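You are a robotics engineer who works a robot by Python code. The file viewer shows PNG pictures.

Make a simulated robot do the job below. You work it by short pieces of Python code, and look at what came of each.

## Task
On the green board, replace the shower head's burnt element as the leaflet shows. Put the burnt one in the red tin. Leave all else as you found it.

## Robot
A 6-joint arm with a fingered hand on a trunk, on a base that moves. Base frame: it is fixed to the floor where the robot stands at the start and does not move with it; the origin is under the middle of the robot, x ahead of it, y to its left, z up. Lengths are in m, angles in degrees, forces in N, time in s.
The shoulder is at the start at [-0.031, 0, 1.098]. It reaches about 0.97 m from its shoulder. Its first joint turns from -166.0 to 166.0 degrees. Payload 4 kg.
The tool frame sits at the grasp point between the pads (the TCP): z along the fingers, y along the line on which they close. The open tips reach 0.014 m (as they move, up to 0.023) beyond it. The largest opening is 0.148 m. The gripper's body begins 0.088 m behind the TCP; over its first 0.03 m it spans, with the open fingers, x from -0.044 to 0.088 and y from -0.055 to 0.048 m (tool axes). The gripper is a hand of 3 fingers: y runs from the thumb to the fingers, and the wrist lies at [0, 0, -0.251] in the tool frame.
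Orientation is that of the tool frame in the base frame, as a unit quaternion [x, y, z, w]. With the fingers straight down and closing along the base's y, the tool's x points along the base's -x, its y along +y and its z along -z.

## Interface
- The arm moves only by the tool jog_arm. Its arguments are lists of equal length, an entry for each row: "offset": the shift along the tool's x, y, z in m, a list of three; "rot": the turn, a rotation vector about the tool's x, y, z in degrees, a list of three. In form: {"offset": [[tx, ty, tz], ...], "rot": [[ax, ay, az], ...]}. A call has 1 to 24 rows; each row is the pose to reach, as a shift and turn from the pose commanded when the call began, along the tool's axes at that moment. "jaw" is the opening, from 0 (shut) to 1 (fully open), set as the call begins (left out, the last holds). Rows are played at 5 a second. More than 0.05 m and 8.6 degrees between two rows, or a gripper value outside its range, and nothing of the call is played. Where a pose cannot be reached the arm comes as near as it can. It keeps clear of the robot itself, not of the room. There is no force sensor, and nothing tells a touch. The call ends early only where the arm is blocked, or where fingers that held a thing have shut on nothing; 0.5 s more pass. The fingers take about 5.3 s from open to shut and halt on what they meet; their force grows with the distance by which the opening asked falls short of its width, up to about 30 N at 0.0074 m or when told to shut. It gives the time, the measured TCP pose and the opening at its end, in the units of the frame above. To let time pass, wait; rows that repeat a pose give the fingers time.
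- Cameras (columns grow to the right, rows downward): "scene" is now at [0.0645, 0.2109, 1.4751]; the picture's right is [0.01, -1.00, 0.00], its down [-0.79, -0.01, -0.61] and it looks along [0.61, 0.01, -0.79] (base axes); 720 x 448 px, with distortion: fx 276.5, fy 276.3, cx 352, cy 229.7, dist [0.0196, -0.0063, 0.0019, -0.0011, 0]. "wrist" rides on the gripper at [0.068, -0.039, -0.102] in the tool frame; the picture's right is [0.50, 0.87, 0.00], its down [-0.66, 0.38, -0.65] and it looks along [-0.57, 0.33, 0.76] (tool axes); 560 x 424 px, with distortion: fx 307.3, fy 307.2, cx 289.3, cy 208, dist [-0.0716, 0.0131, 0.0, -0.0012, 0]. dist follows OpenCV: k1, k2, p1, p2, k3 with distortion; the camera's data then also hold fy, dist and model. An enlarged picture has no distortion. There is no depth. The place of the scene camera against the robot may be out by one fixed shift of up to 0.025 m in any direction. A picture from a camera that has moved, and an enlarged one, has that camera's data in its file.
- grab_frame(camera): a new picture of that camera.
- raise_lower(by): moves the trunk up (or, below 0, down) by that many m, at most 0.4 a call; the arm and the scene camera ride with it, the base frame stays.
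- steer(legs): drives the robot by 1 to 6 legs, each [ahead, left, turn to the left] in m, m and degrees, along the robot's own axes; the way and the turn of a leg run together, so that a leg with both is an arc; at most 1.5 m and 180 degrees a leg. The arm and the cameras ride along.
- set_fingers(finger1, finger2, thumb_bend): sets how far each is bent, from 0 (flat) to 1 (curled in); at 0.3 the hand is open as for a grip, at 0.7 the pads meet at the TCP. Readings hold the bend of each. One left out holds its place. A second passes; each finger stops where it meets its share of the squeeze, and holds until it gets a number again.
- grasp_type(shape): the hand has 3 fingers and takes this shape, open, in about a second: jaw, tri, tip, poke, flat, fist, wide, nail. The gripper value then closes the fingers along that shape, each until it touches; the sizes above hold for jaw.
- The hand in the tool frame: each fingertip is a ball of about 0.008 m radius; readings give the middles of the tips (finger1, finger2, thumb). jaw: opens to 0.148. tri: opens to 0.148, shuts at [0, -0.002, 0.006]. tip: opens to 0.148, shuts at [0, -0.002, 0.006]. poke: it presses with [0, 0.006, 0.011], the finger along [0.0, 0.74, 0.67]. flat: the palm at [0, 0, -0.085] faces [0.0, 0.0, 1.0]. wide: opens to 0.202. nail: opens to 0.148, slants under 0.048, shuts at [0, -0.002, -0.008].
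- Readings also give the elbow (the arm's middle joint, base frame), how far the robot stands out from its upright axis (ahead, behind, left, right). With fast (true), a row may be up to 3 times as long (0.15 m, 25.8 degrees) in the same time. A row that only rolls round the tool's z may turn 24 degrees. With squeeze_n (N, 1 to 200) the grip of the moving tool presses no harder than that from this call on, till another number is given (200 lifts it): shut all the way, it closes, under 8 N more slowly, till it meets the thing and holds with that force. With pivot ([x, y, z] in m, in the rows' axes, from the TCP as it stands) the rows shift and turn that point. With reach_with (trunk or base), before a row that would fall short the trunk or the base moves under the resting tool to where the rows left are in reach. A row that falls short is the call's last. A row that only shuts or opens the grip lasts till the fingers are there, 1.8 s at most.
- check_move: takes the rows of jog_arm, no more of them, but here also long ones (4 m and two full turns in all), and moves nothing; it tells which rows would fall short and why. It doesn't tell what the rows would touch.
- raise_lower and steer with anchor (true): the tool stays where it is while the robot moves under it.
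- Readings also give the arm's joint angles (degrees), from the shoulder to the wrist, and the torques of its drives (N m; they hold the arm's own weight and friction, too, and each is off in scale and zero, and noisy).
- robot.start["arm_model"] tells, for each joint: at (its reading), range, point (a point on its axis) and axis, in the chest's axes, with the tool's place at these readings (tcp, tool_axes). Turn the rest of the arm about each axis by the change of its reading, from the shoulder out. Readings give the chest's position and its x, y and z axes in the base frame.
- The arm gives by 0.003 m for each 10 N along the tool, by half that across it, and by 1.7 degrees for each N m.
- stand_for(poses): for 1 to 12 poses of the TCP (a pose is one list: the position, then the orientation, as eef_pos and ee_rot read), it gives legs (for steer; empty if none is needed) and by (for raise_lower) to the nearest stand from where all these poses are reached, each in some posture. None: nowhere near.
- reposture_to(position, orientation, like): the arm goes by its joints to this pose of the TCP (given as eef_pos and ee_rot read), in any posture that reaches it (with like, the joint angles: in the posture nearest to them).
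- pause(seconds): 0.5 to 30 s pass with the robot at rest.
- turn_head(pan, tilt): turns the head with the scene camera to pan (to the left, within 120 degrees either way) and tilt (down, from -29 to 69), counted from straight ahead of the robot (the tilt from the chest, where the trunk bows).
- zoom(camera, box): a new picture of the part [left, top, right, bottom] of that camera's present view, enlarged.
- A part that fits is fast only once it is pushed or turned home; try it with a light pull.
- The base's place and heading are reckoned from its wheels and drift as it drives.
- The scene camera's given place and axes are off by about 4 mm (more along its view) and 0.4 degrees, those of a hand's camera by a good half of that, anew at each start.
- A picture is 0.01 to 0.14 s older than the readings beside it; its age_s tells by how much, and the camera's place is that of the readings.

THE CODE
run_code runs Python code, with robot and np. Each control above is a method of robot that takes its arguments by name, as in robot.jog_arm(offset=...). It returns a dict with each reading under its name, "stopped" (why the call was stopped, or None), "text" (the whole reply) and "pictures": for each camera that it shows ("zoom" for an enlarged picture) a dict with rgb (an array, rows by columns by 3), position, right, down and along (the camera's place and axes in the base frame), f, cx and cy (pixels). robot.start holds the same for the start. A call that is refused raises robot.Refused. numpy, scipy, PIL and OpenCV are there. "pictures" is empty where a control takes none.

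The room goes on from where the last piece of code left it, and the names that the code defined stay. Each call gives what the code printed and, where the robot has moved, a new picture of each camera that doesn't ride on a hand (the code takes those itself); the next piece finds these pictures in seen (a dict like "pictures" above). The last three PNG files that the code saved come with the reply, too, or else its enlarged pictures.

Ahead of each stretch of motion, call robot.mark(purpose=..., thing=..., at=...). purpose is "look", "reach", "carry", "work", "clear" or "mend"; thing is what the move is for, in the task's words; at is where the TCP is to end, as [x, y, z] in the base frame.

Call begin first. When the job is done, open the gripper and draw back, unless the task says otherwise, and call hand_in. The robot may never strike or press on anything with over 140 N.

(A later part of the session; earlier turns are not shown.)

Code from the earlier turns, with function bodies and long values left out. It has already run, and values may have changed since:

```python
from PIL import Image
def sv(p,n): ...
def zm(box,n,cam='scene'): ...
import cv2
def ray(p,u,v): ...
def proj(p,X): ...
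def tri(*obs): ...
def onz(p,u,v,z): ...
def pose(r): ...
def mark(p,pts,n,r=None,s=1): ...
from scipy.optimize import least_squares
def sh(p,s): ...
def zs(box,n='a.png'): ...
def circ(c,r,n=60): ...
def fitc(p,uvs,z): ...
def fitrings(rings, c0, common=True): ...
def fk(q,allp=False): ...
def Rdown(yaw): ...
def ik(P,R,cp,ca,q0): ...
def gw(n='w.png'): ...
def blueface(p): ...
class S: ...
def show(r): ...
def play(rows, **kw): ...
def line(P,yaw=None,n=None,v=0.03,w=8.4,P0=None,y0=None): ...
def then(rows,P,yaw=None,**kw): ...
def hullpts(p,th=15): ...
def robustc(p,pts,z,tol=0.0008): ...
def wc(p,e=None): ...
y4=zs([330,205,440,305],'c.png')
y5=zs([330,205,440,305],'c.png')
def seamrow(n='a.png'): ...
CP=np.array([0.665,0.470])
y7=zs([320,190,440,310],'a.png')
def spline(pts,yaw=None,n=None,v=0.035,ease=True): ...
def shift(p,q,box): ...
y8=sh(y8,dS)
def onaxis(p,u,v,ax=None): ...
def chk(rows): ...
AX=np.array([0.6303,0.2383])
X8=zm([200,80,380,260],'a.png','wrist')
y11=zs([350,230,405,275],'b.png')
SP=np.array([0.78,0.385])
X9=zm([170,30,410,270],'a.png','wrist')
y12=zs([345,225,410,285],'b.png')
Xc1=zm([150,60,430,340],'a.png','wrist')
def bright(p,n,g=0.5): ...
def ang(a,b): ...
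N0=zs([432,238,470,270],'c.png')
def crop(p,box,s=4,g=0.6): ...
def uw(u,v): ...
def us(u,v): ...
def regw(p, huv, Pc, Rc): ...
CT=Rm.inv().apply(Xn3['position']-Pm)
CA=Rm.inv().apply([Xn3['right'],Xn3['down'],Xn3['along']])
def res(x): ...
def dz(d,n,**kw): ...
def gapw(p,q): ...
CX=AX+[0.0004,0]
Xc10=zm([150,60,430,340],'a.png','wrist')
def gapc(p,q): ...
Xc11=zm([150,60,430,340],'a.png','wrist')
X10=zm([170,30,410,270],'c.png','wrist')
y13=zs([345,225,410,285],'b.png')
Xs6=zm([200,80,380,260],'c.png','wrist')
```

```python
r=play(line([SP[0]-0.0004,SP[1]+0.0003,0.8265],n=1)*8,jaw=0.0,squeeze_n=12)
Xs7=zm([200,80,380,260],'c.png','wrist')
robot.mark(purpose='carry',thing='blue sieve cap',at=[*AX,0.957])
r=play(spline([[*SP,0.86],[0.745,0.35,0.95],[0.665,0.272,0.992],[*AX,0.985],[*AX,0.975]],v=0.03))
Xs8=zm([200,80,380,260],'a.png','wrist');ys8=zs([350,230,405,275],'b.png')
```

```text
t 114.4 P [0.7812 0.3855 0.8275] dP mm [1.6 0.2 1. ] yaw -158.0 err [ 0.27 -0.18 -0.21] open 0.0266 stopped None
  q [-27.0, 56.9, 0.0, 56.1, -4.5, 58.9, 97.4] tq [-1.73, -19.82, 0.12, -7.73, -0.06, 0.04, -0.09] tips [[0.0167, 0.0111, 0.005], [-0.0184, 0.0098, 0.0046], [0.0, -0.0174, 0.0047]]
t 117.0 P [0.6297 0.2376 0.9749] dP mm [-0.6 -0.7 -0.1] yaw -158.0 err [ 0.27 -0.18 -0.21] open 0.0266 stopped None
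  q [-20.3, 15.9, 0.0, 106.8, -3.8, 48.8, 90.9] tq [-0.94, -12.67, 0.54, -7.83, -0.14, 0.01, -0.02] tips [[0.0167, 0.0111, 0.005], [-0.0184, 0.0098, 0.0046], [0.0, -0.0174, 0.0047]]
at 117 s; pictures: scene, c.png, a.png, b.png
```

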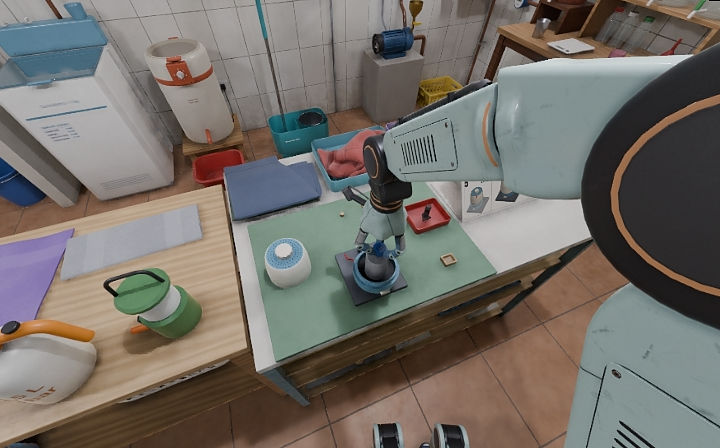

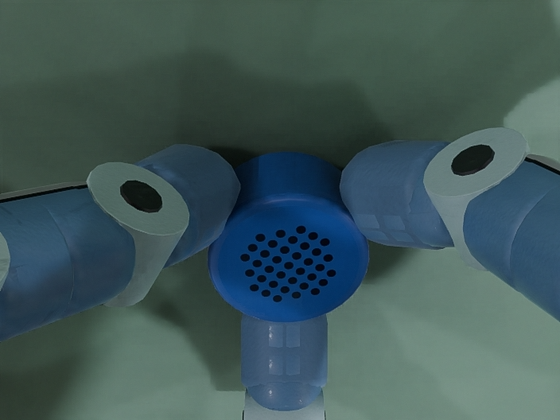

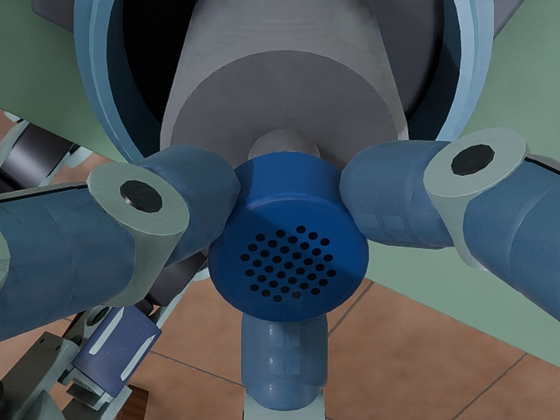

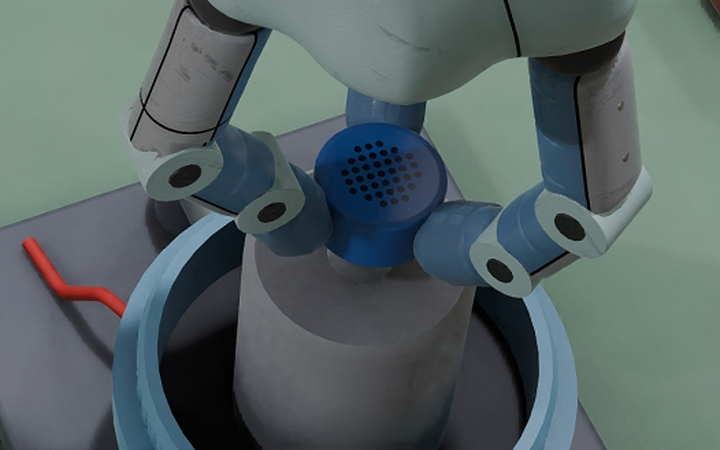

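```python
def cmdcam(p,Pc,Rc):
    q=dict(p);q['position']=np.array(Pc)+Rc.apply(CT);q['right'],q['down'],q['along']=Rc.apply(CA);return wc(q)
def dots(p,box):
    l,t,r_,b=box;im=p['rgb'][t:b,l:r_,2].astype('uint8');bg=cv2.medianBlur(cv2.dilate(im,np.ones((7,7))),15)
    m=(im<0.55*bg).astype('uint8');n,lab,stt,c=cv2.connectedComponentsWithStats(m);k=(stt[1:,4]>20)&(stt[1:,4]<120)
    return c[1:][k].mean(0)+[l,t],k.sum()
a0,a1,b0,b1=dots(X8,(228,210,338,300)),dots(Xs8,(234,220,343,308)),dots(y11,(322,178,412,256)),dots(ys8,(336,136,426,212));print(a0,a1,b0,b1)
c0=cmdcam(X8,[*AX,0.957],S.R);c1=cmdcam(Xs8,S.P,S.R)
e0=fitc(c0,[(285,91),(220,108),(350,109)],0.9414);e1=fitc(c1,[(285,50),(172,135),(397,135),(215,73),(355,73)],0.9414)
print(e0,e1,onz(c0,285,91,.9414),onz(c1,285,50,.9414))
t0=tri((c0,*a0[0]),(y11,*b0[0]));t1=tri((c1,*a1[0]),(ys8,*b1[0]));print(t0,t1,t1[0]-t0[0])
print('bottom wrist',onz(c0,283,142,.9414),onz(c1,287,152,.9414+.018),'scene',onz(y11,362,305,.9414),onz(ys8,372,267,.9414+.018))
```

```text
(array([281.9504, 255.3904]), np.int64(37)) (array([288.242 , 264.5266]), np.int64(37)) (array([365.3209, 216.851 ]), np.int64(37)) (array([374.3509, 172.1712]), np.int64(30))
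(array([0.6321, 0.2404]), np.float64(0.022093580261264678)) (array([0.6307, 0.2383]), np.float64(0.024654323211357004)) [0.6458 0.2577 0.9414] [0.646  0.2578 0.9414]
(array([0.6308, 0.2386, 0.9576]), [0.0007, 0.0007]) (array([0.6307, 0.2375, 0.9764]), [0.0001, 0.0001]) [-0.0001 -0.001   0.0189]
bottom wrist [0.6394 0.2501 0.9414] [0.6388 0.248  0.9594] scene [0.6181 0.2381 0.9414] [0.617  0.2375 0.9594]
at 117 s; pictures: none, as the robot has not moved
```

```python
SX=AX+[0.0006,0.0012]
r=play(then(line([*SX,0.971],n=2),[*SX,0.954],n=5))
Xs9=zm([200,80,380,260],'a.png','wrist');ys9=zs([350,230,405,275],'b.png')
print(dots(Xs9,(228,210,343,312)),dots(ys9,(322,172,416,256)))
```

```text
t 118.7 P [0.6309 0.2389 0.9565] dP mm [ 0.  -0.6  2.5] yaw -158.0 err [ 0.27 -0.18 -0.21] open 0.0266 stopped None
  q [-20.3, 17.9, 0.0, 107.4, -4.0, 46.2, 91.2] tq [-0.82, -10.29, 0.45, -5.31, -0.11, -0.17, 0.0] tips [[0.0167, 0.0111, 0.005], [-0.0184, 0.0098, 0.0046], [0.0, -0.0174, 0.0047]]
(array([287.5803, 265.0696]), np.int64(37)) (array([362.1123, 212.5643]), np.int64(32))
at 119 s; pictures: scene, a.png, b.png
```

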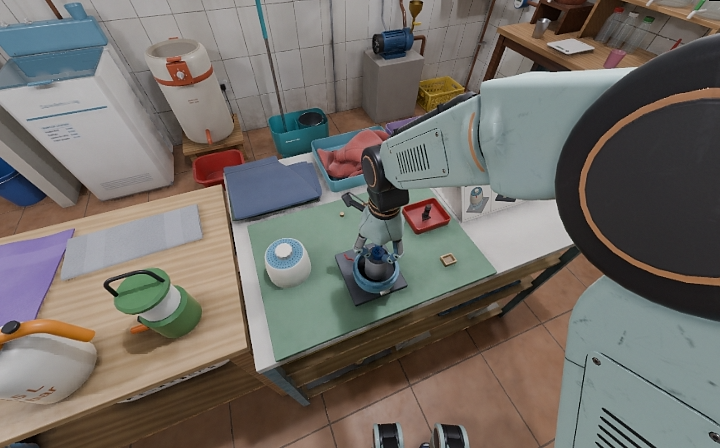

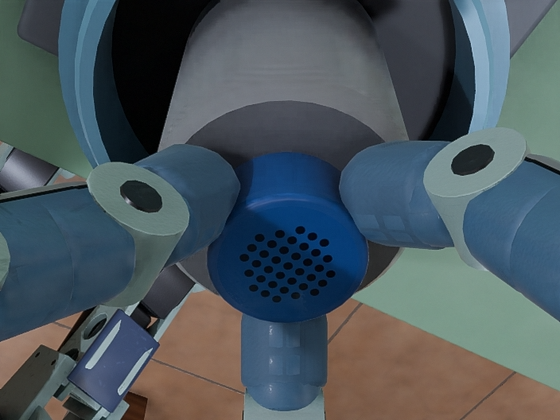

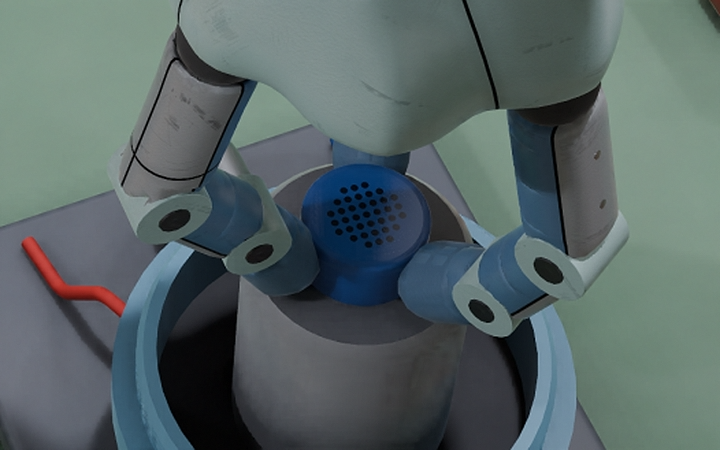

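```python
robot.mark(purpose='clear',thing='blue sieve cap',at=[*AX,0.995])
r=play(line([*SX,0.9565],n=1)*3,jaw=0.32)
Xs10=zm([200,80,380,260],'a.png','wrist');ys10=zs([350,230,405,275],'b.png')
print(dots(ys10,(322,172,416,256)),b0)
Image.fromarray(np.vstack([np.hstack([crop(X8,(140,60,430,330),2),crop(Xs10,(140,60,430,330),2)]),np.hstack([crop(y11,(215,140,505,360),2),crop(ys10,(215,140,505,360),2)])])).save('a.png')
robot.mark(purpose='reach',thing='shower head cover',at=[*CP,0.9085])
rows=spline([[*AX,0.995],[0.637,0.29,1.012],[0.657,0.42,0.99],[*CP,0.945]],100,n=16)
r=play(rows+[rows[-1]],jaw=0.41,fast=True,squeeze_n=200)
r=play(line([*CP,0.9085],n=3))
X11=zm([140,40,440,300],'b.png','wrist');zs([250,225,330,295],'c.png')
```

```text
t 119.8 P [0.6309 0.2389 0.9563] dP mm [ 0.  -0.6 -0.2] yaw -158.0 err [ 0.25 -0.07 -0.21] open 0.0557 stopped None
  q [-20.3, 17.8, 0.0, 107.4, -4.0, 46.3, 91.2] tq [-0.7, -13.01, 0.13, -6.85, -0.03, -0.12, -0.05] tips [[0.0299, 0.0177, 0.0051], [-0.0317, 0.0179, 0.0049], [0.0001, -0.0335, 0.0056]]
(array([363.7811, 215.9888]), np.int64(36)) (array([365.3209, 216.851 ]), np.int64(37))
t 123.6 P [0.6639 0.4689 0.9463] dP mm [-1.1 -1.1  1.3] yaw 100.0 err [-0.06 -0.25 -0.02] open 0.0593 stopped None
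  q [-40.2, 39.7, 0.0, 72.1, -6.8, 61.3, -146.8] tq [-2.56, -18.02, 0.62, -7.63, -0.11, -0.08, -0.04] tips [[0.0331, 0.0194, 0.0062], [-0.033, 0.0186, 0.0062], [0.0001, -0.038, 0.0058]]
t 124.6 P [0.6645 0.4701 0.9088] dP mm [-0.5  0.1  0.3] yaw 100.0 err [-0.05 -0.41 -0.18] open 0.0593 stopped None
  q [-39.8, 42.3, 0.0, 73.6, -7.0, 57.2, -146.4] tq [-1.81, -18.61, 0.23, -7.31, -0.12, -0.17, 0.06] tips [[0.0331, 0.0194, 0.0062], [-0.033, 0.0186, 0.0062], [0.0001, -0.038, 0.0058]]
at 125 s; pictures: scene, a.png, b.png, c.png
```

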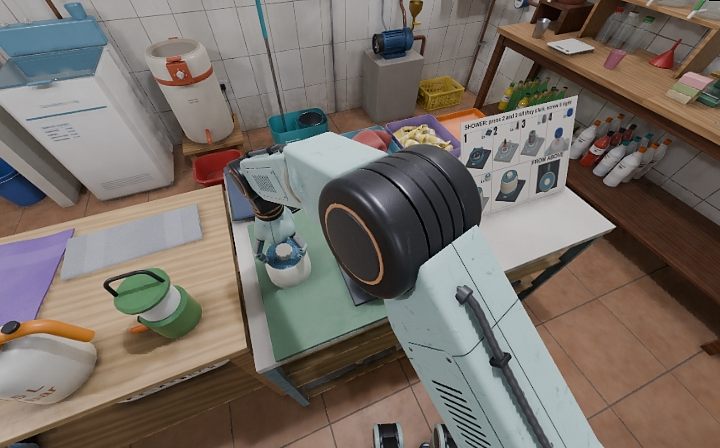

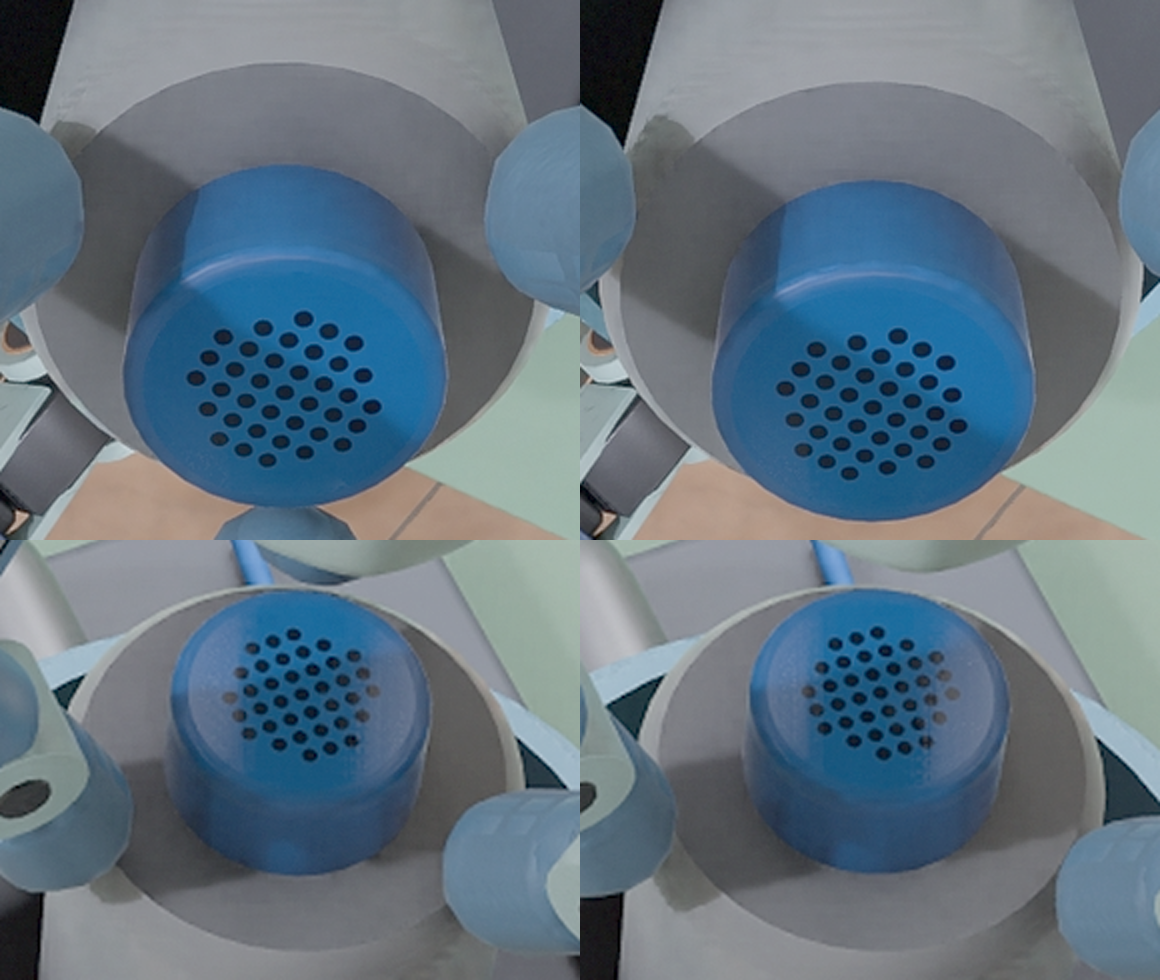

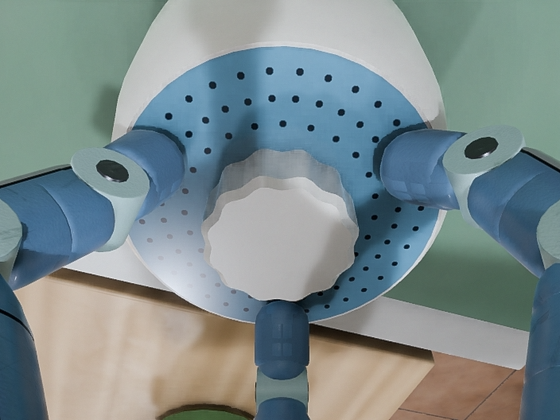

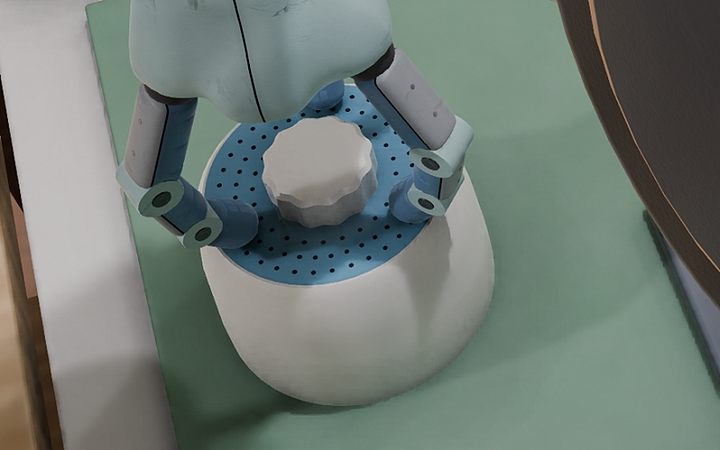

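```python
r=play(line([CP[0]-0.0008,CP[1]+0.0009,0.9088],n=1)*8,jaw=0.0)
X12=zm([140,40,440,300],'b.png','wrist')
VX=np.array([0.630,0.2386])
robot.mark(purpose='carry',thing='shower head cover',at=[*VX,0.988])
r=play(spline([[*CP,0.95],[0.663,0.455,1.02],[0.645,0.35,1.092],[*VX,1.095]]))
y14=zs([320,190,440,310],'a.png');X13=zm([140,40,440,300],'b.png','wrist')
print('cover bottom',shift(y7,y14,(255,200,330,275)),shift(y7,y14,(400,200,470,275)),'plate',shift(y7,y14,(185,230,260,300)))
Image.fromarray(np.hstack([crop(y7,(230,20,500,400),2),crop(y14,(230,20,500,400),2)])).save('a.png')
```

```text
t 126.3 P [0.6653 0.4712 0.9084] dP mm [ 1.1  0.3 -0.4] yaw 100.0 err [ 0.04 -0.48 -0.18] open 0.0348 stopped None
  q [-39.9, 42.4, 0.0, 73.5, -7.0, 57.2, -146.4] tq [-2.26, -18.3, 0.39, -8.36, -0.14, 0.01, 0.0] tips [[0.0215, 0.0134, 0.0065], [-0.022, 0.0144, 0.0059], [0.0, -0.0223, 0.0047]]
t 128.9 P [0.63   0.2361 1.0939] dP mm [ 0.  -2.5 -1.1] yaw 100.0 err [ 0.13 -0.56 -0.18] open 0.0348 stopped None
  q [-21.1, 7.8, 0.0, 97.3, -3.4, 66.2, -167.4] tq [-1.11, -12.15, 0.47, -8.41, -0.13, 0.01, -0.02] tips [[0.0221, 0.0137, 0.0054], [-0.0219, 0.014, 0.005], [0.0, -0.0223, 0.0047]]
cover bottom [-0.39 -0.16] [0.56 2.09] plate [-0.46  0.08]
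at 129 s; pictures: scene, b.png, a.png
```

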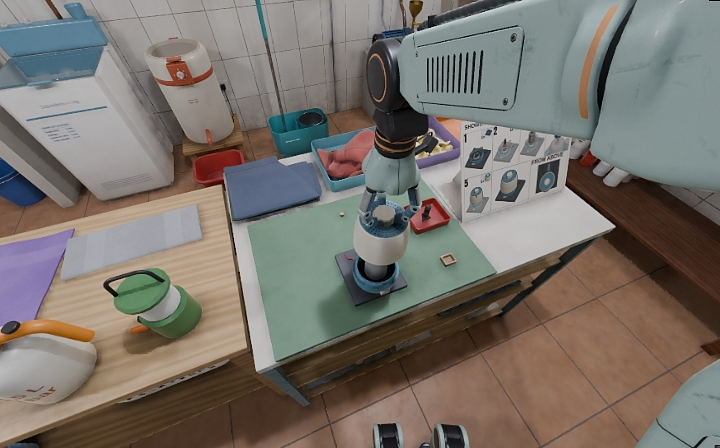

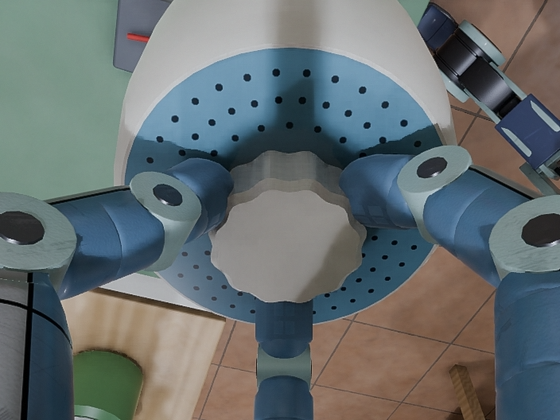

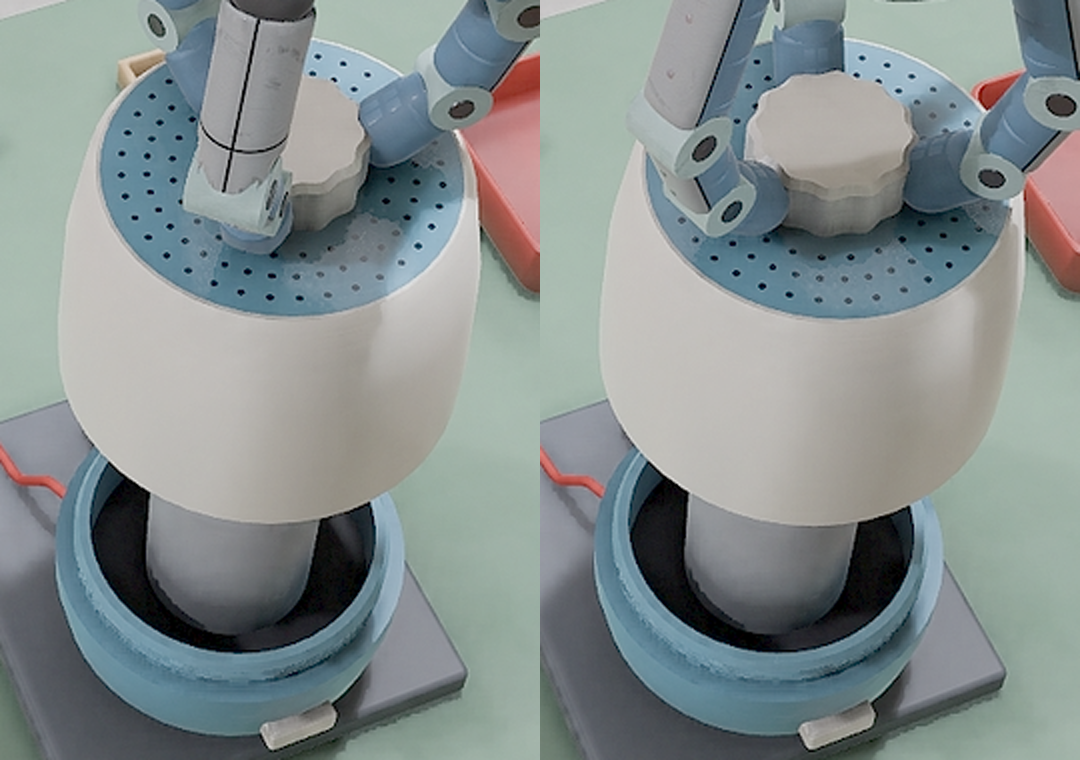

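```python
VX=np.array([0.6308,0.2390])
r=play(then(line([*VX,1.003],n=4),[*VX,0.9925],n=3));print(seamrow())
r=play(line([*VX,0.9855],n=3));print(seamrow())
X14=zm([140,40,440,300],'b.png','wrist');y15=zs([330,205,440,305],'c.png')
```

```text
t 130.6 P [0.631  0.2386 0.9912] dP mm [ 0.2 -0.4 -1.3] yaw 100.0 err [ 0.01 -0.16 -0.18] open 0.0348 stopped None
  q [-20.5, 14.6, 0.0, 105.6, -4.1, 51.2, -166.8] tq [-1.17, -13.31, 0.45, -7.67, -0.11, -0.09, -0.01] tips [[0.0221, 0.0137, 0.0054], [-0.0219, 0.014, 0.005], [0.0, -0.0223, 0.0047]]
(np.float64(253.08), np.float64(0.9014))
t 131.6 P [0.6316 0.2383 0.9864] dP mm [ 0.8 -0.7  0.9] yaw 100.0 err [ 0.2  -0.47 -0.18] open 0.0349 stopped None
  q [-20.6, 15.0, 0.0, 106.0, -4.2, 50.3, -166.7] tq [-1.73, -11.34, 0.57, -5.82, -0.12, 0.74, 0.01] tips [[0.0213, 0.0119, 0.0047], [-0.021, 0.013, 0.005], [0.0, -0.0223, 0.0047]]
(np.float64(261.34), np.float64(0.8984))
at 132 s; pictures: scene, a.png, b.png, c.png
```

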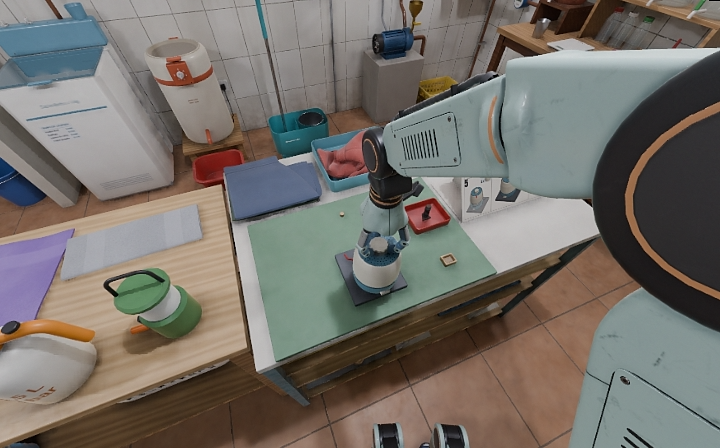

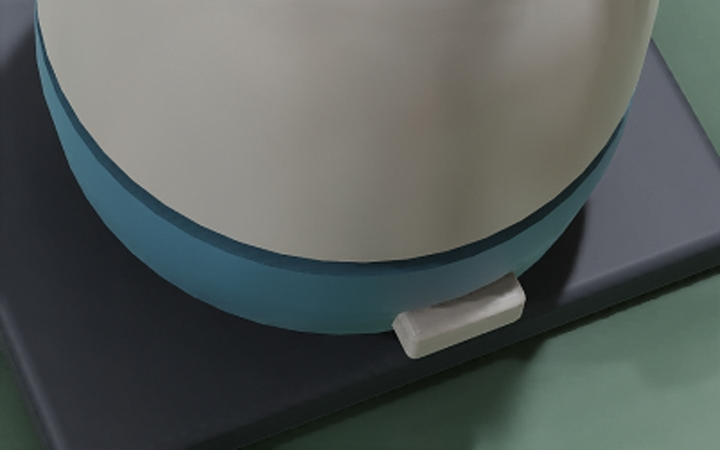

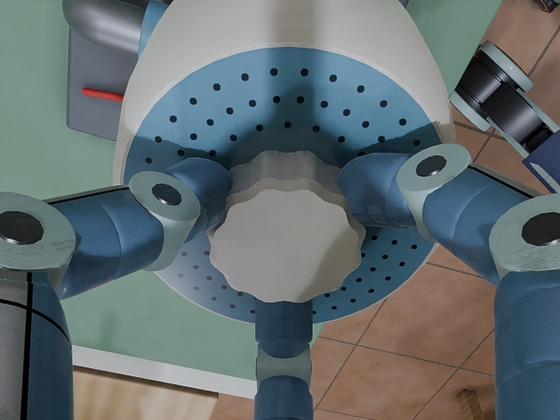

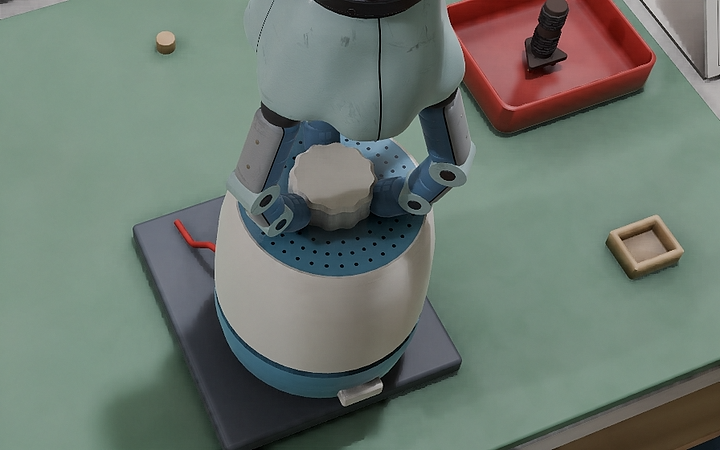

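```python
AXS=np.array([0.630,0.2388])
def screw(y1,z1,n,e=(0,0)):
    return [(np.r_[AXS,S.P[2]+(z1-S.P[2])*k/n]-Rdown(S.yaw+(y1-S.yaw)*k/n).apply([*e,0]),S.yaw+(y1-S.yaw)*k/n) for k in range(1,n+1)]
robot.mark(purpose='work',thing='shower head cover',at=[*AXS,0.983])
r=play(screw(-230,0.983,16,(-0.0004,0.0015)));print(seamrow())
X15=zm([140,40,440,300],'b.png','wrist')
```

```text
t 135.2 P [0.6312 0.2389 0.9831] dP mm [-0.2 -0.6  0.1] yaw -230.0 err [ 0.32 -0.4  -0.16] open 0.0351 stopped None
  q [-20.5, 15.3, 0.0, 106.1, -3.9, 49.9, 162.9] tq [-1.31, -11.57, 0.49, -5.59, -0.04, 0.1, -0.02] tips [[0.0213, 0.0119, 0.0047], [-0.0219, 0.0136, 0.0053], [0.0, -0.0223, 0.0047]]
(np.float64(267.98), np.float64(0.8955))
at 135 s; pictures: scene, a.png, b.png
```

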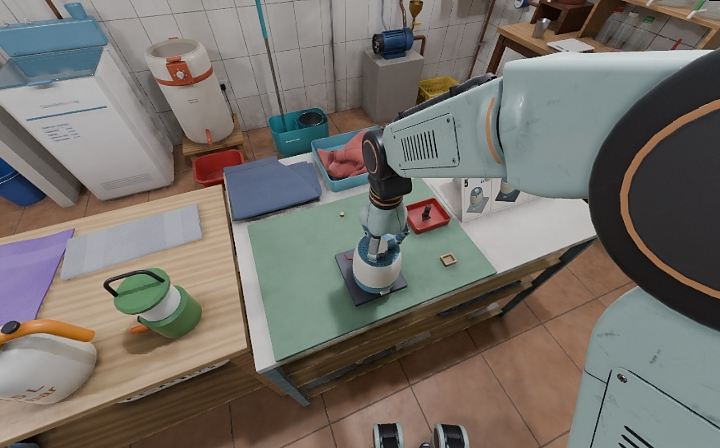

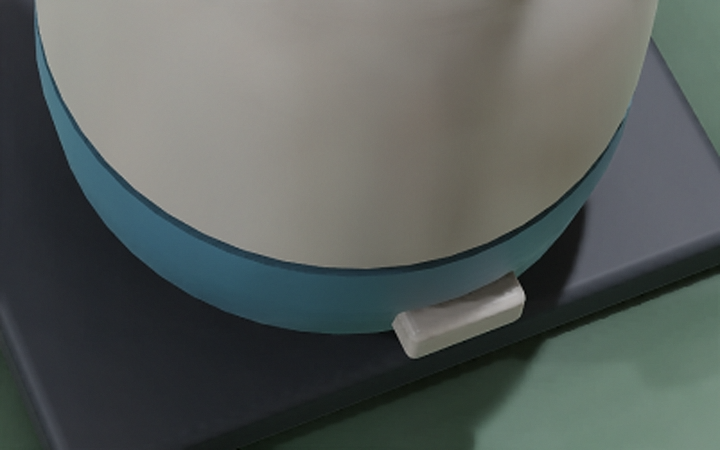

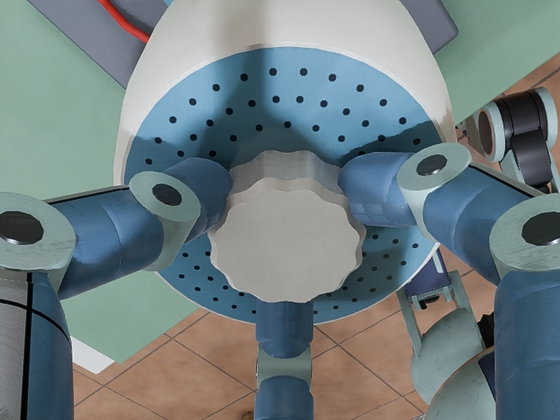

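```python
robot.mark(purpose='work',thing='shower head cover',at=[*AXS,0.9825])
r=play(line([*AXS,0.9858],n=1)*3,jaw=0.41)
r=play(line([*AXS,0.9858],100,n=14))
r=play(line(S.P,n=1)*2,jaw=0.0);print(seamrow())
r=play(screw(-230,0.9826,15));print(seamrow())
X16=zm([140,40,440,300],'b.png','wrist')
```

```text
t 136.2 P [0.6312 0.2389 0.9854] dP mm [ 1.2  0.1 -0.4] yaw -230.0 err [ 0.26 -0.25  0.1 ] open 0.0633 stopped None
  q [-20.5, 15.0, 0.0, 106.2, -3.8, 50.1, 162.6] tq [-1.24, -12.3, 0.34, -7.61, -0.1, -0.07, -0.01] tips [[0.0329, 0.0196, 0.0064], [-0.0334, 0.019, 0.0063], [0.0, -0.0389, 0.0046]]
t 139.6 P [0.6307 0.2391 0.9856] dP mm [ 0.7  0.3 -0.2] yaw 100.0 err [-0.09  0.07 -0.02] open 0.0625 stopped None
  q [-20.6, 15.2, 0.0, 105.9, -4.0, 50.7, -166.9] tq [-1.05, -12.33, 0.74, -7.52, -0.14, 0.06, -0.07] tips [[0.0329, 0.0196, 0.0064], [-0.0334, 0.019, 0.0063], [0.0, -0.0389, 0.0046]]
t 141.3 P [0.6308 0.2393 0.9852] dP mm [ 0.8  0.5 -0.6] yaw 100.0 err [-0.09  0.07 -0.02] open 0.0377 stopped None
  q [-20.6, 15.3, 0.0, 105.9, -4.1, 50.7, -166.9] tq [-1.08, -13.07, 0.36, -7.91, -0.15, -0.17, -0.02] tips [[0.0216, 0.0132, 0.0043], [-0.0213, 0.013, 0.0046], [-0.0002, -0.0262, 0.0046]]
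(np.float64(268.29), np.float64(0.8957))
t 144.8 P [0.631  0.2382 0.9831] dP mm [ 1.  -0.6  0.5] yaw -230.0 err [ 0.    0.   -0.16] open 0.0376 stopped None
  q [-20.5, 15.5, 0.0, 106.2, -4.0, 50.0, 163.0] tq [-0.85, -12.39, 0.06, -7.45, -0.2, 0.07, 0.04] tips [[0.0215, 0.013, 0.0055], [-0.0213, 0.013, 0.0046], [-0.0003, -0.025, 0.0052]]
(np.float64(274.49), np.float64(0.8932))
at 145 s; pictures: scene, a.png, b.png
```

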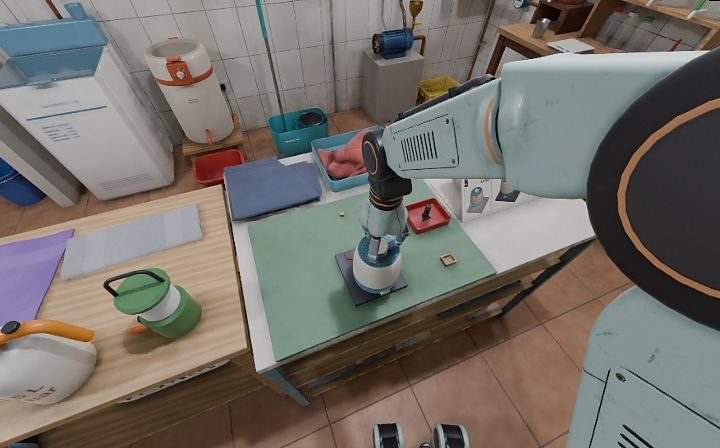

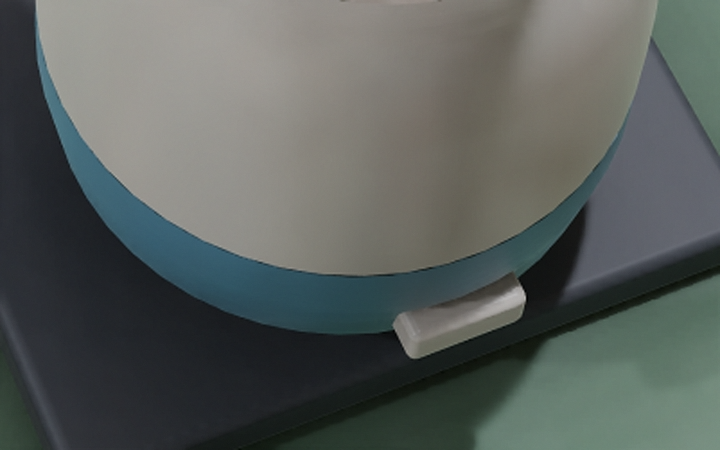

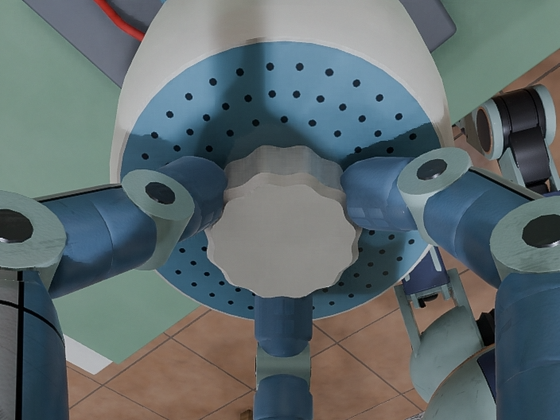

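```python
robot.mark(purpose='work',thing='shower head cover',at=[*AXS,0.9822])
r=play(line([*AXS,0.9833],n=1)*3,jaw=0.41)
r=play(line([*AXS,0.9833],-50,n=8))
r=play(line(S.P,n=1)*2,jaw=0.0)
X17=zm([140,40,440,300],'c.png','wrist')
r=play(screw(-105,0.9826,4))
while abs(r['joint torques'][-1])<0.35 and S.yaw>-200 and not r['stopped']:
    r=play(screw(S.yaw-14,S.P[2]-0.0001,2))
print(seamrow())
X18=zm([140,40,440,300],'b.png','wrist')
```

```text
t 146.3 P [0.6305 0.2382 0.9822] dP mm [ 0.5 -0.6 -1.1] yaw -230.0 err [0.   0.   0.05] open 0.0624 stopped None
  q [-20.5, 15.4, 0.0, 106.1, -4.0, 50.2, 162.9] tq [-0.74, -12.66, 0.48, -7.41, -0.07, -0.02, -0.01] tips [[0.0339, 0.0194, 0.0064], [-0.0326, 0.0188, 0.0054], [-0.0005, -0.0383, 0.0042]]
t 148.5 P [0.6304 0.2384 0.9823] dP mm [ 0.4 -0.4 -1. ] yaw -50.0 err [ 0.36 -0.04 -0.05] open 0.0624 stopped None
  q [-20.5, 15.3, 0.0, 106.2, -3.7, 50.0, -17.2] tq [-0.59, -12.62, 0.72, -7.3, -0.07, -0.02, -0.01] tips [[0.0339, 0.0194, 0.0064], [-0.0326, 0.0188, 0.0054], [-0.0005, -0.0383, 0.0042]]
t 151.0 P [0.6291 0.238  0.9826] dP mm [-0.9 -0.8 -0.7] yaw -50.0 err [ 0.36 -0.04 -0.05] open 0.0385 stopped None
  q [-20.4, 15.3, 0.0, 106.3, -3.7, 50.0, -17.2] tq [-1.1, -15.26, 0.67, -9.61, -0.06, 0.12, -0.03] tips [[0.0212, 0.0123, 0.0049], [-0.0216, 0.013, 0.0043], [-0.0005, -0.0256, 0.005]]
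t 152.3 P [0.6314 0.239  0.9821] dP mm [ 1.4  0.2 -0.5] yaw -105.0 err [ 0.07 -0.09  0.3 ] open 0.0382 stopped None
  q [-20.5, 15.4, 0.0, 106.2, -4.0, 49.9, 37.6] tq [-1.09, -14.07, 0.43, -8.64, 0.35, -0.46, 0.13] tips [[0.0222, 0.0114, 0.0042], [-0.0205, 0.0143, 0.0047], [-0.0005, -0.0256, 0.005]]
t 153.1 P [0.6311 0.2387 0.9821] dP mm [ 1.1 -0.1 -0.4] yaw -119.0 err [ 0.21 -0.14  0.44] open 0.0382 stopped None
  q [-20.4, 15.4, 0.0, 106.3, -3.9, 49.8, 51.4] tq [-0.39, -13.86, 0.24, -8.86, 0.41, -0.42, 0.33] tips [[0.023, 0.0097, 0.0053], [-0.0205, 0.0143, 0.0047], [-0.0005, -0.0256, 0.005]]
t 153.9 P [0.6306 0.2394 0.9819] dP mm [ 0.6  0.6 -0.5] yaw -133.0 err [ 0.39 -0.33  0.9 ] open 0.0377 stopped None
  q [-20.5, 15.3, 0.0, 106.4, -3.8, 49.6, 65.0] tq [-0.37, -13.82, 0.22, -8.51, 0.27, 0.01, 0.47] tips [[0.0263, 0.0084, 0.0047], [-0.0172, 0.016, 0.0038], [-0.0005, -0.0256, 0.005]]
(np.float64(269.54), np.float64(0.8952))
at 154 s; pictures: scene, c.png, a.png, b.png
```

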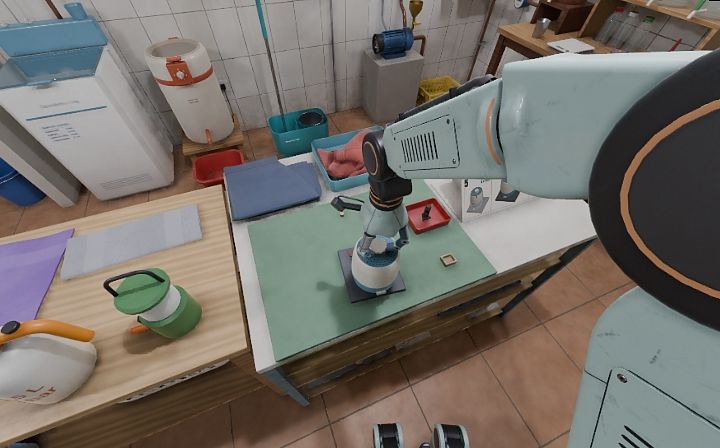

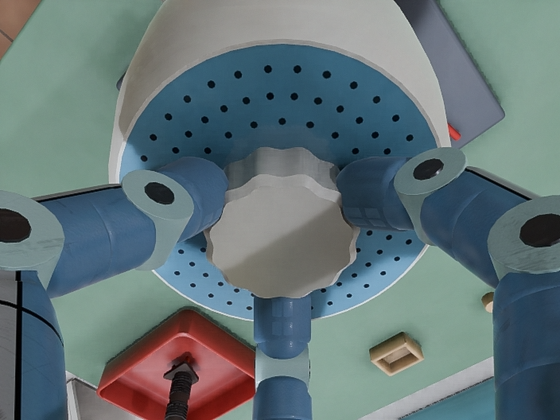

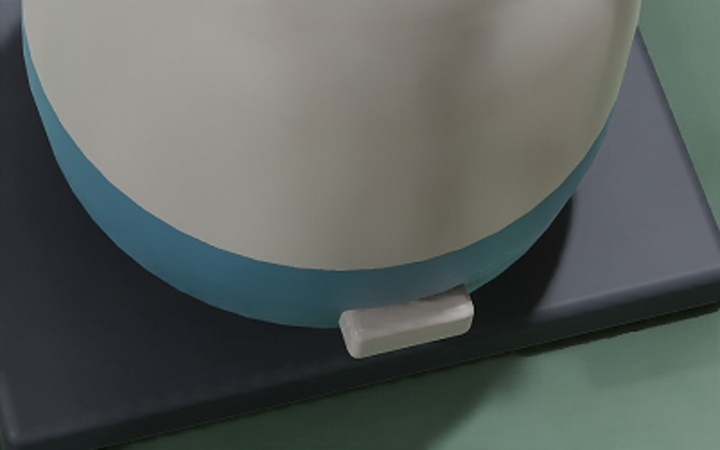

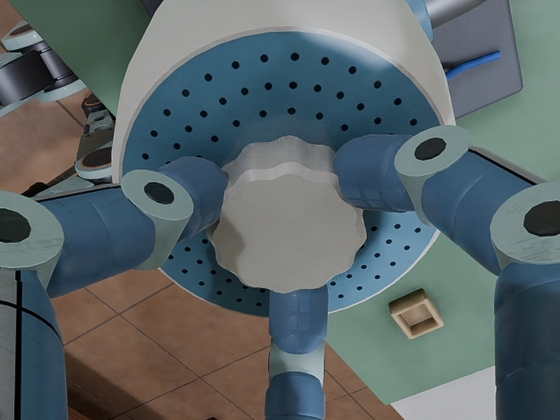

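```python
t0=zs([330,235,420,310],'t0.png')
print('plate at first loosening',shift(y4,y5,(125,200,215,330)))
robot.mark(purpose='work',thing='shower head cover',at=[*AXS,0.981])
r=play(then(line([*AXS,0.9745],n=3),[*AXS,0.9745],S.yaw-6,n=2))
t1=zs([330,235,420,310],'t1.png');X19=zm([140,40,440,300],'b.png','wrist')
```

```text
plate at first loosening [0.44 0.73]
t 155.5 P [0.6297 0.239  0.9816] dP mm [-0.3  0.2  7.1] yaw -139.0 err [ 0.56 -0.52  2.33] open 0.0385 stopped None
  q [-20.4, 15.4, 0.0, 106.6, -3.6, 49.2, 69.3] tq [1.89, -7.58, 0.39, -2.41, 0.28, 0.08, 0.98] tips [[0.0259, 0.0078, 0.0046], [-0.0161, 0.0165, 0.0039], [-0.0005, -0.0256, 0.005]]
at 155 s; pictures: scene, t0.png, t1.png, b.png
```

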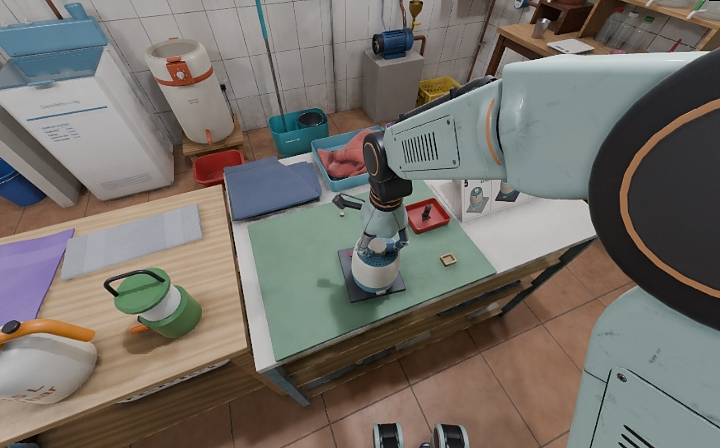

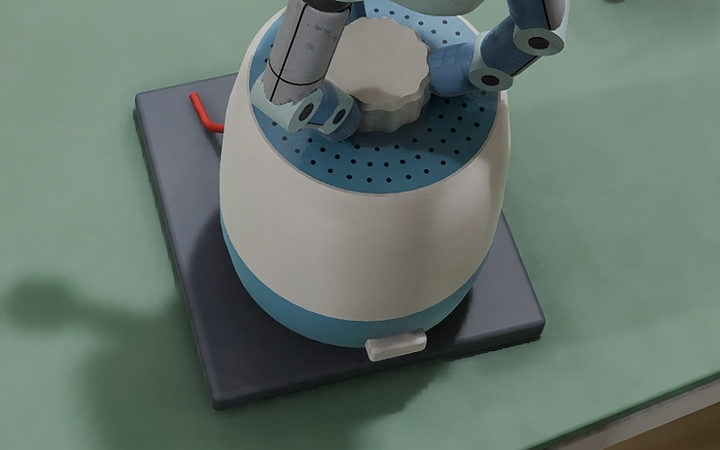

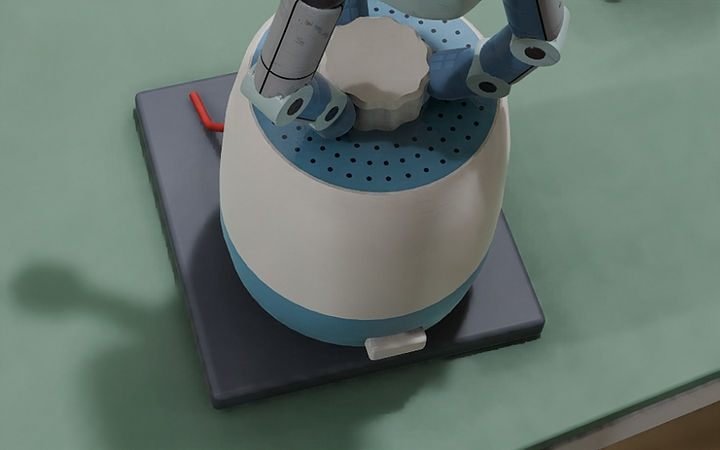

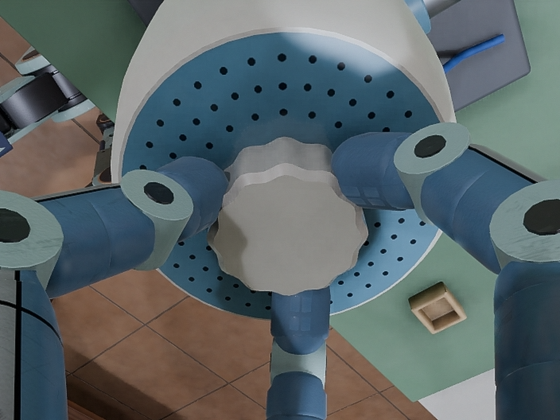

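```python
print('face',shift(t0,t1,(300,140,460,190)),'plate',shift(t0,t1,(355,320,440,370)))
robot.mark(purpose='clear',thing='shower head cover',at=[0.55,0.09,1.10])
r=play([(np.r_[AXS+[0.0003,0.0008],0.978],-133),(np.r_[AXS+[0.0006,0.0014],0.9825],-132)])
r=play(line(S.P,n=1)*3,jaw=0.47)
r=play(spline([[0.631,0.241,1.025],[0.60,0.185,1.08],[0.55,0.09,1.10]],v=0.03),jaw=0.8)
zs([240,170,510,370],'a.png');f1=zs([330,228,425,310],'b.png');zs([398,190,458,238],'c.png')
```

```text
face [-0.2  -1.54] plate [-0.31 -1.25]
t 156.5 P [0.6313 0.2376 0.9819] dP mm [ 0.7 -2.6 -0.6] yaw -132 err [ 0.2  -0.16  0.93] open 0.0379 stopped None
  q [-20.6, 15.5, 0.0, 106.1, -4.1, 49.9, 64.1] tq [-2.76, -13.06, 0.67, -7.95, 0.77, 0.2, 0.23] tips [[-0.006, 0.0204, -0.0072], [-0.0311, 0.0015, 0.004], [-0.0005, -0.0272, 0.0047]]
t 158.6 P [0.631  0.2411 0.9826] dP mm [0.4 0.9 0.1] yaw -132.0 err [ 0.05 -0.1  -0.1 ] open 0.0708 stopped None
  q [-20.7, 15.6, 0.0, 105.9, -4.1, 50.2, 65.3] tq [-0.79, -12.58, 0.65, -6.94, -0.09, -0.11, 0.04] tips [[0.0371, 0.0219, 0.0055], [-0.0376, 0.0209, 0.0059], [0.0002, -0.0434, 0.0064]]
t 160.8 P [0.5503 0.0897 1.0997] dP mm [ 0.3 -0.3 -0.3] yaw -132.0 err [ 0.05 -0.1  -0.1 ] open 0.117 stopped None
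  q [-1.5, -8.3, 0.0, 116.2, -0.2, 63.1, 43.7] tq [-0.5, -6.81, 0.79, -8.19, -0.13, 0.15, 0.04] tips [[0.0579, 0.034, 0.0066], [-0.0591, 0.0326, 0.0067], [0.0003, -0.0671, 0.0063]]
at 161 s; pictures: scene, a.png, b.png, c.png
```

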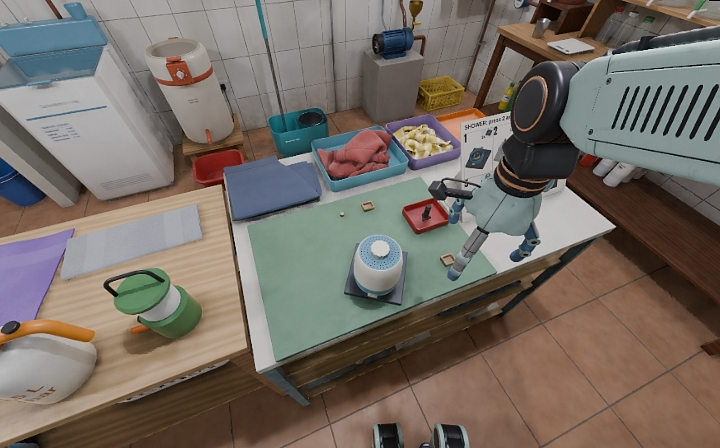

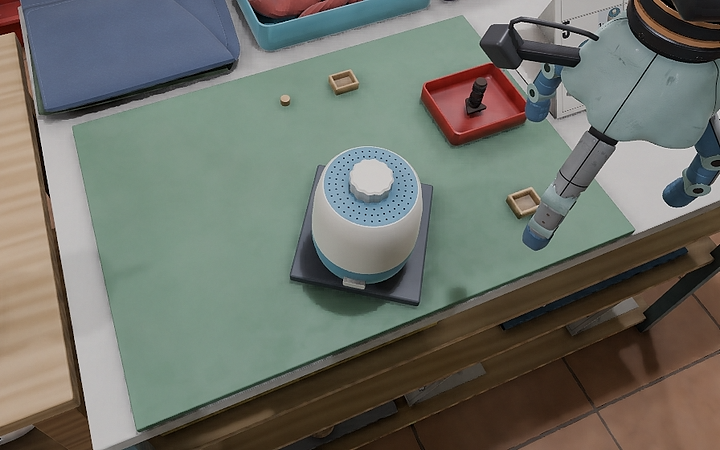

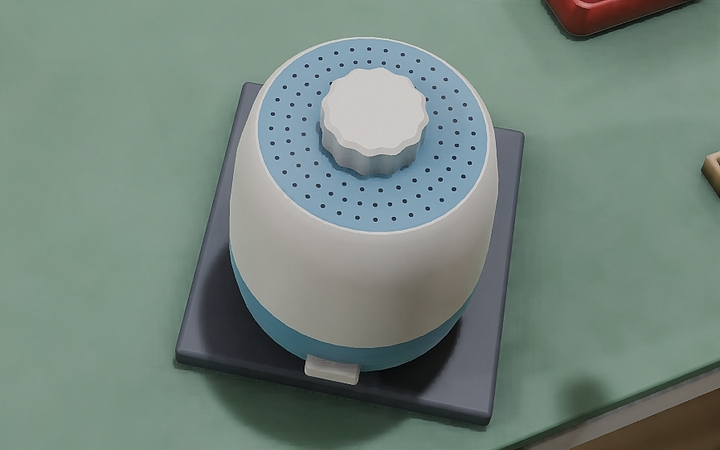

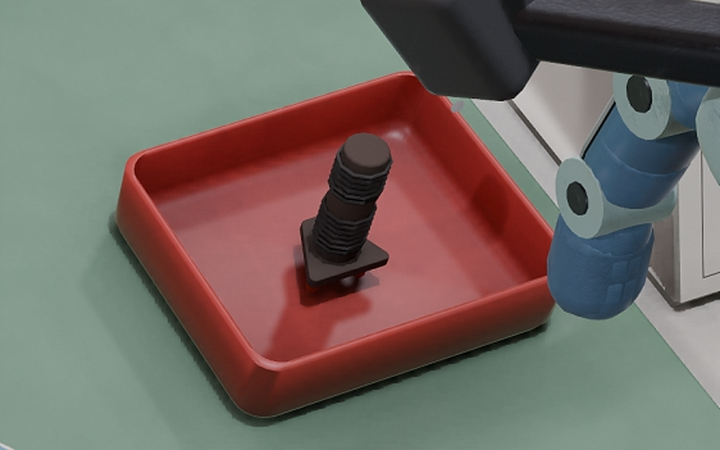

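```python
def platepose(p,uvs,z=0.825):
    X=np.array([onz(p,*uv,z)[:2] for uv in uvs]) # NL,NR,FR,FL
    d=(X[3]-X[0])+(X[2]-X[1]);l=(X[0]-X[1])+(X[3]-X[2]);a=np.degrees(np.arctan2(d[1]-l[0],d[0]+l[1]))
    return X.mean(0),round(a,1),np.linalg.norm(d)/2,np.linalg.norm(l)/2,X
P0=platepose(y8,[(240,452),(506,371),(370,129),(117,213)]);print(P0)
P1=platepose(f1,[(174,352),(492,419),(524,130),(244,81)]);print(P1)
def holeang(p,c,sel=None):
    im=p['rgb'].astype('uint8');g=im[...,2];bg=cv2.medianBlur(g,15);m=(g<0.6*bg).astype('uint8')
    n,lab,stt,cc=cv2.connectedComponentsWithStats(m);k=(stt[:,4]>6)&(stt[:,4]<60)&(abs(stt[:,2]-stt[:,3])<3)
    X=np.array([onz(p,*uv,0.968)[:2] for uv in cc[k]]);c=np.array(c)
    for tol in (0.003,0.002,0.001):
        Y=X[abs(np.linalg.norm(X-c,axis=1)-0.0402)<tol];c=least_squares(lambda x:np.linalg.norm(Y-x,axis=1)-0.0402,c).x
    a=np.sort(np.degrees(np.arctan2(*(Y-c).T[::-1])));stp=np.median(np.diff(a));N=round(360/stp)
    return c,len(Y),N,[round(np.degrees(np.angle(np.exp(1j*np.radians(a)*M).mean()))/M,2) for M in (38,)],a
cf=fitc(f1,blueface(f1),0.968)[0];print(cf)
H1=holeang(f1,cf);print(H1)
H0=holeang(t0,fitc(t0,[(253,110),(375,192),(497,115),(300,169),(455,169)],0.968)[0]);print(H0)
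print('plate in t0',ang(onz(t0,213,401,.825),onz(t0,135,95,.825)),ang(onz(t0,213,401,.825),onz(t0,546,322,.825)))
```

```text
(array([0.6635, 0.2481]), np.float64(22.3), np.float64(0.15128134351372652), np.float64(0.14183127563964215), array([[0.5728, 0.2823],
       [0.616 , 0.1525],
       [0.7605, 0.2109],
       [0.7047, 0.3469]]))
(array([0.6563, 0.2295]), np.float64(-11.7), np.float64(0.15710083555588772), np.float64(0.14653511263979654), array([[0.5947, 0.3173],
       [0.564 , 0.1735],
       [0.7188, 0.142 ],
       [0.7477, 0.2852]]))
[0.6244 0.2358]
(array([0.6244, 0.2358]), 36, 36, [np.float64(-0.83)], array([-171.0196, -161.201 , -150.8976, -141.1747, -131.1306, -121.0255, -111.0757, -100.9377,  -91.1341,  -80.9572,  -71.024 ,  -60.8507,  -51.077 ,
        -41.    ,  -30.7805,  -20.9781,  -10.8771,   -0.9822,    9.0796,   18.9081,   29.0937,   38.7319,   48.8687,   59.0753,   68.598 ,   79.2523,
         88.961 ,   99.115 ,  108.9955,  119.3061,  128.9699,  139.0732,  149.0915,  158.8841,  169.1552,  179.0673]))
(array([0.6313, 0.2409]), 19, 36, [np.float64(3.76)], array([-174.8277, -164.4935, -154.6236, -144.4573, -134.7961, -124.464 , -114.6315, -104.4976,  -94.3837,  -54.2461,  -44.4498,   75.1926,  115.148 ,
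        125.3795,  135.1402,  145.4396,  155.2919,  165.4199,  175.4918]))
plate in t0 (np.float64(14.5), np.float64(0.1553)) (np.float64(-75.3), np.float64(0.1462))
at 161 s; pictures: none, as the robot has not moved
```

```python
print('holder corners',onz(N0,216,260,0.829),onz(N0,445,320,0.829))
Q1=np.array([0.6867,0.098])
robot.mark(purpose='mend',thing='shower head base plate',at=[*Q1,0.828])
rows=spline([[0.62,0.092,1.05],[0.68,0.097,0.95],[*Q1,0.89]],-210,n=12)
r=play(then(rows,[*Q1,0.836],n=3),jaw=0.27)
w=gw('a.png');f2=zs([340,220,470,310],'b.png')
```

```text
holder corners [0.7013 0.0528 0.829 ] [0.6881 0.0109 0.829 ]
t 164.2 P [0.6874 0.0989 0.8355] dP mm [ 0.7  0.9 -0.5] yaw -210.0 err [ 0.03  0.11 -0.13] open 0.0392 stopped None
  q [-2.0, 33.4, 0.0, 103.4, -0.4, 34.4, 122.5] tq [-0.32, -16.05, 0.47, -5.07, -0.05, -0.19, -0.05] tips [[0.0239, 0.0149, 0.0069], [-0.0244, 0.0138, 0.0056], [-0.0004, -0.028, 0.0063]]
at 164 s; pictures: scene, a.png, b.png
```

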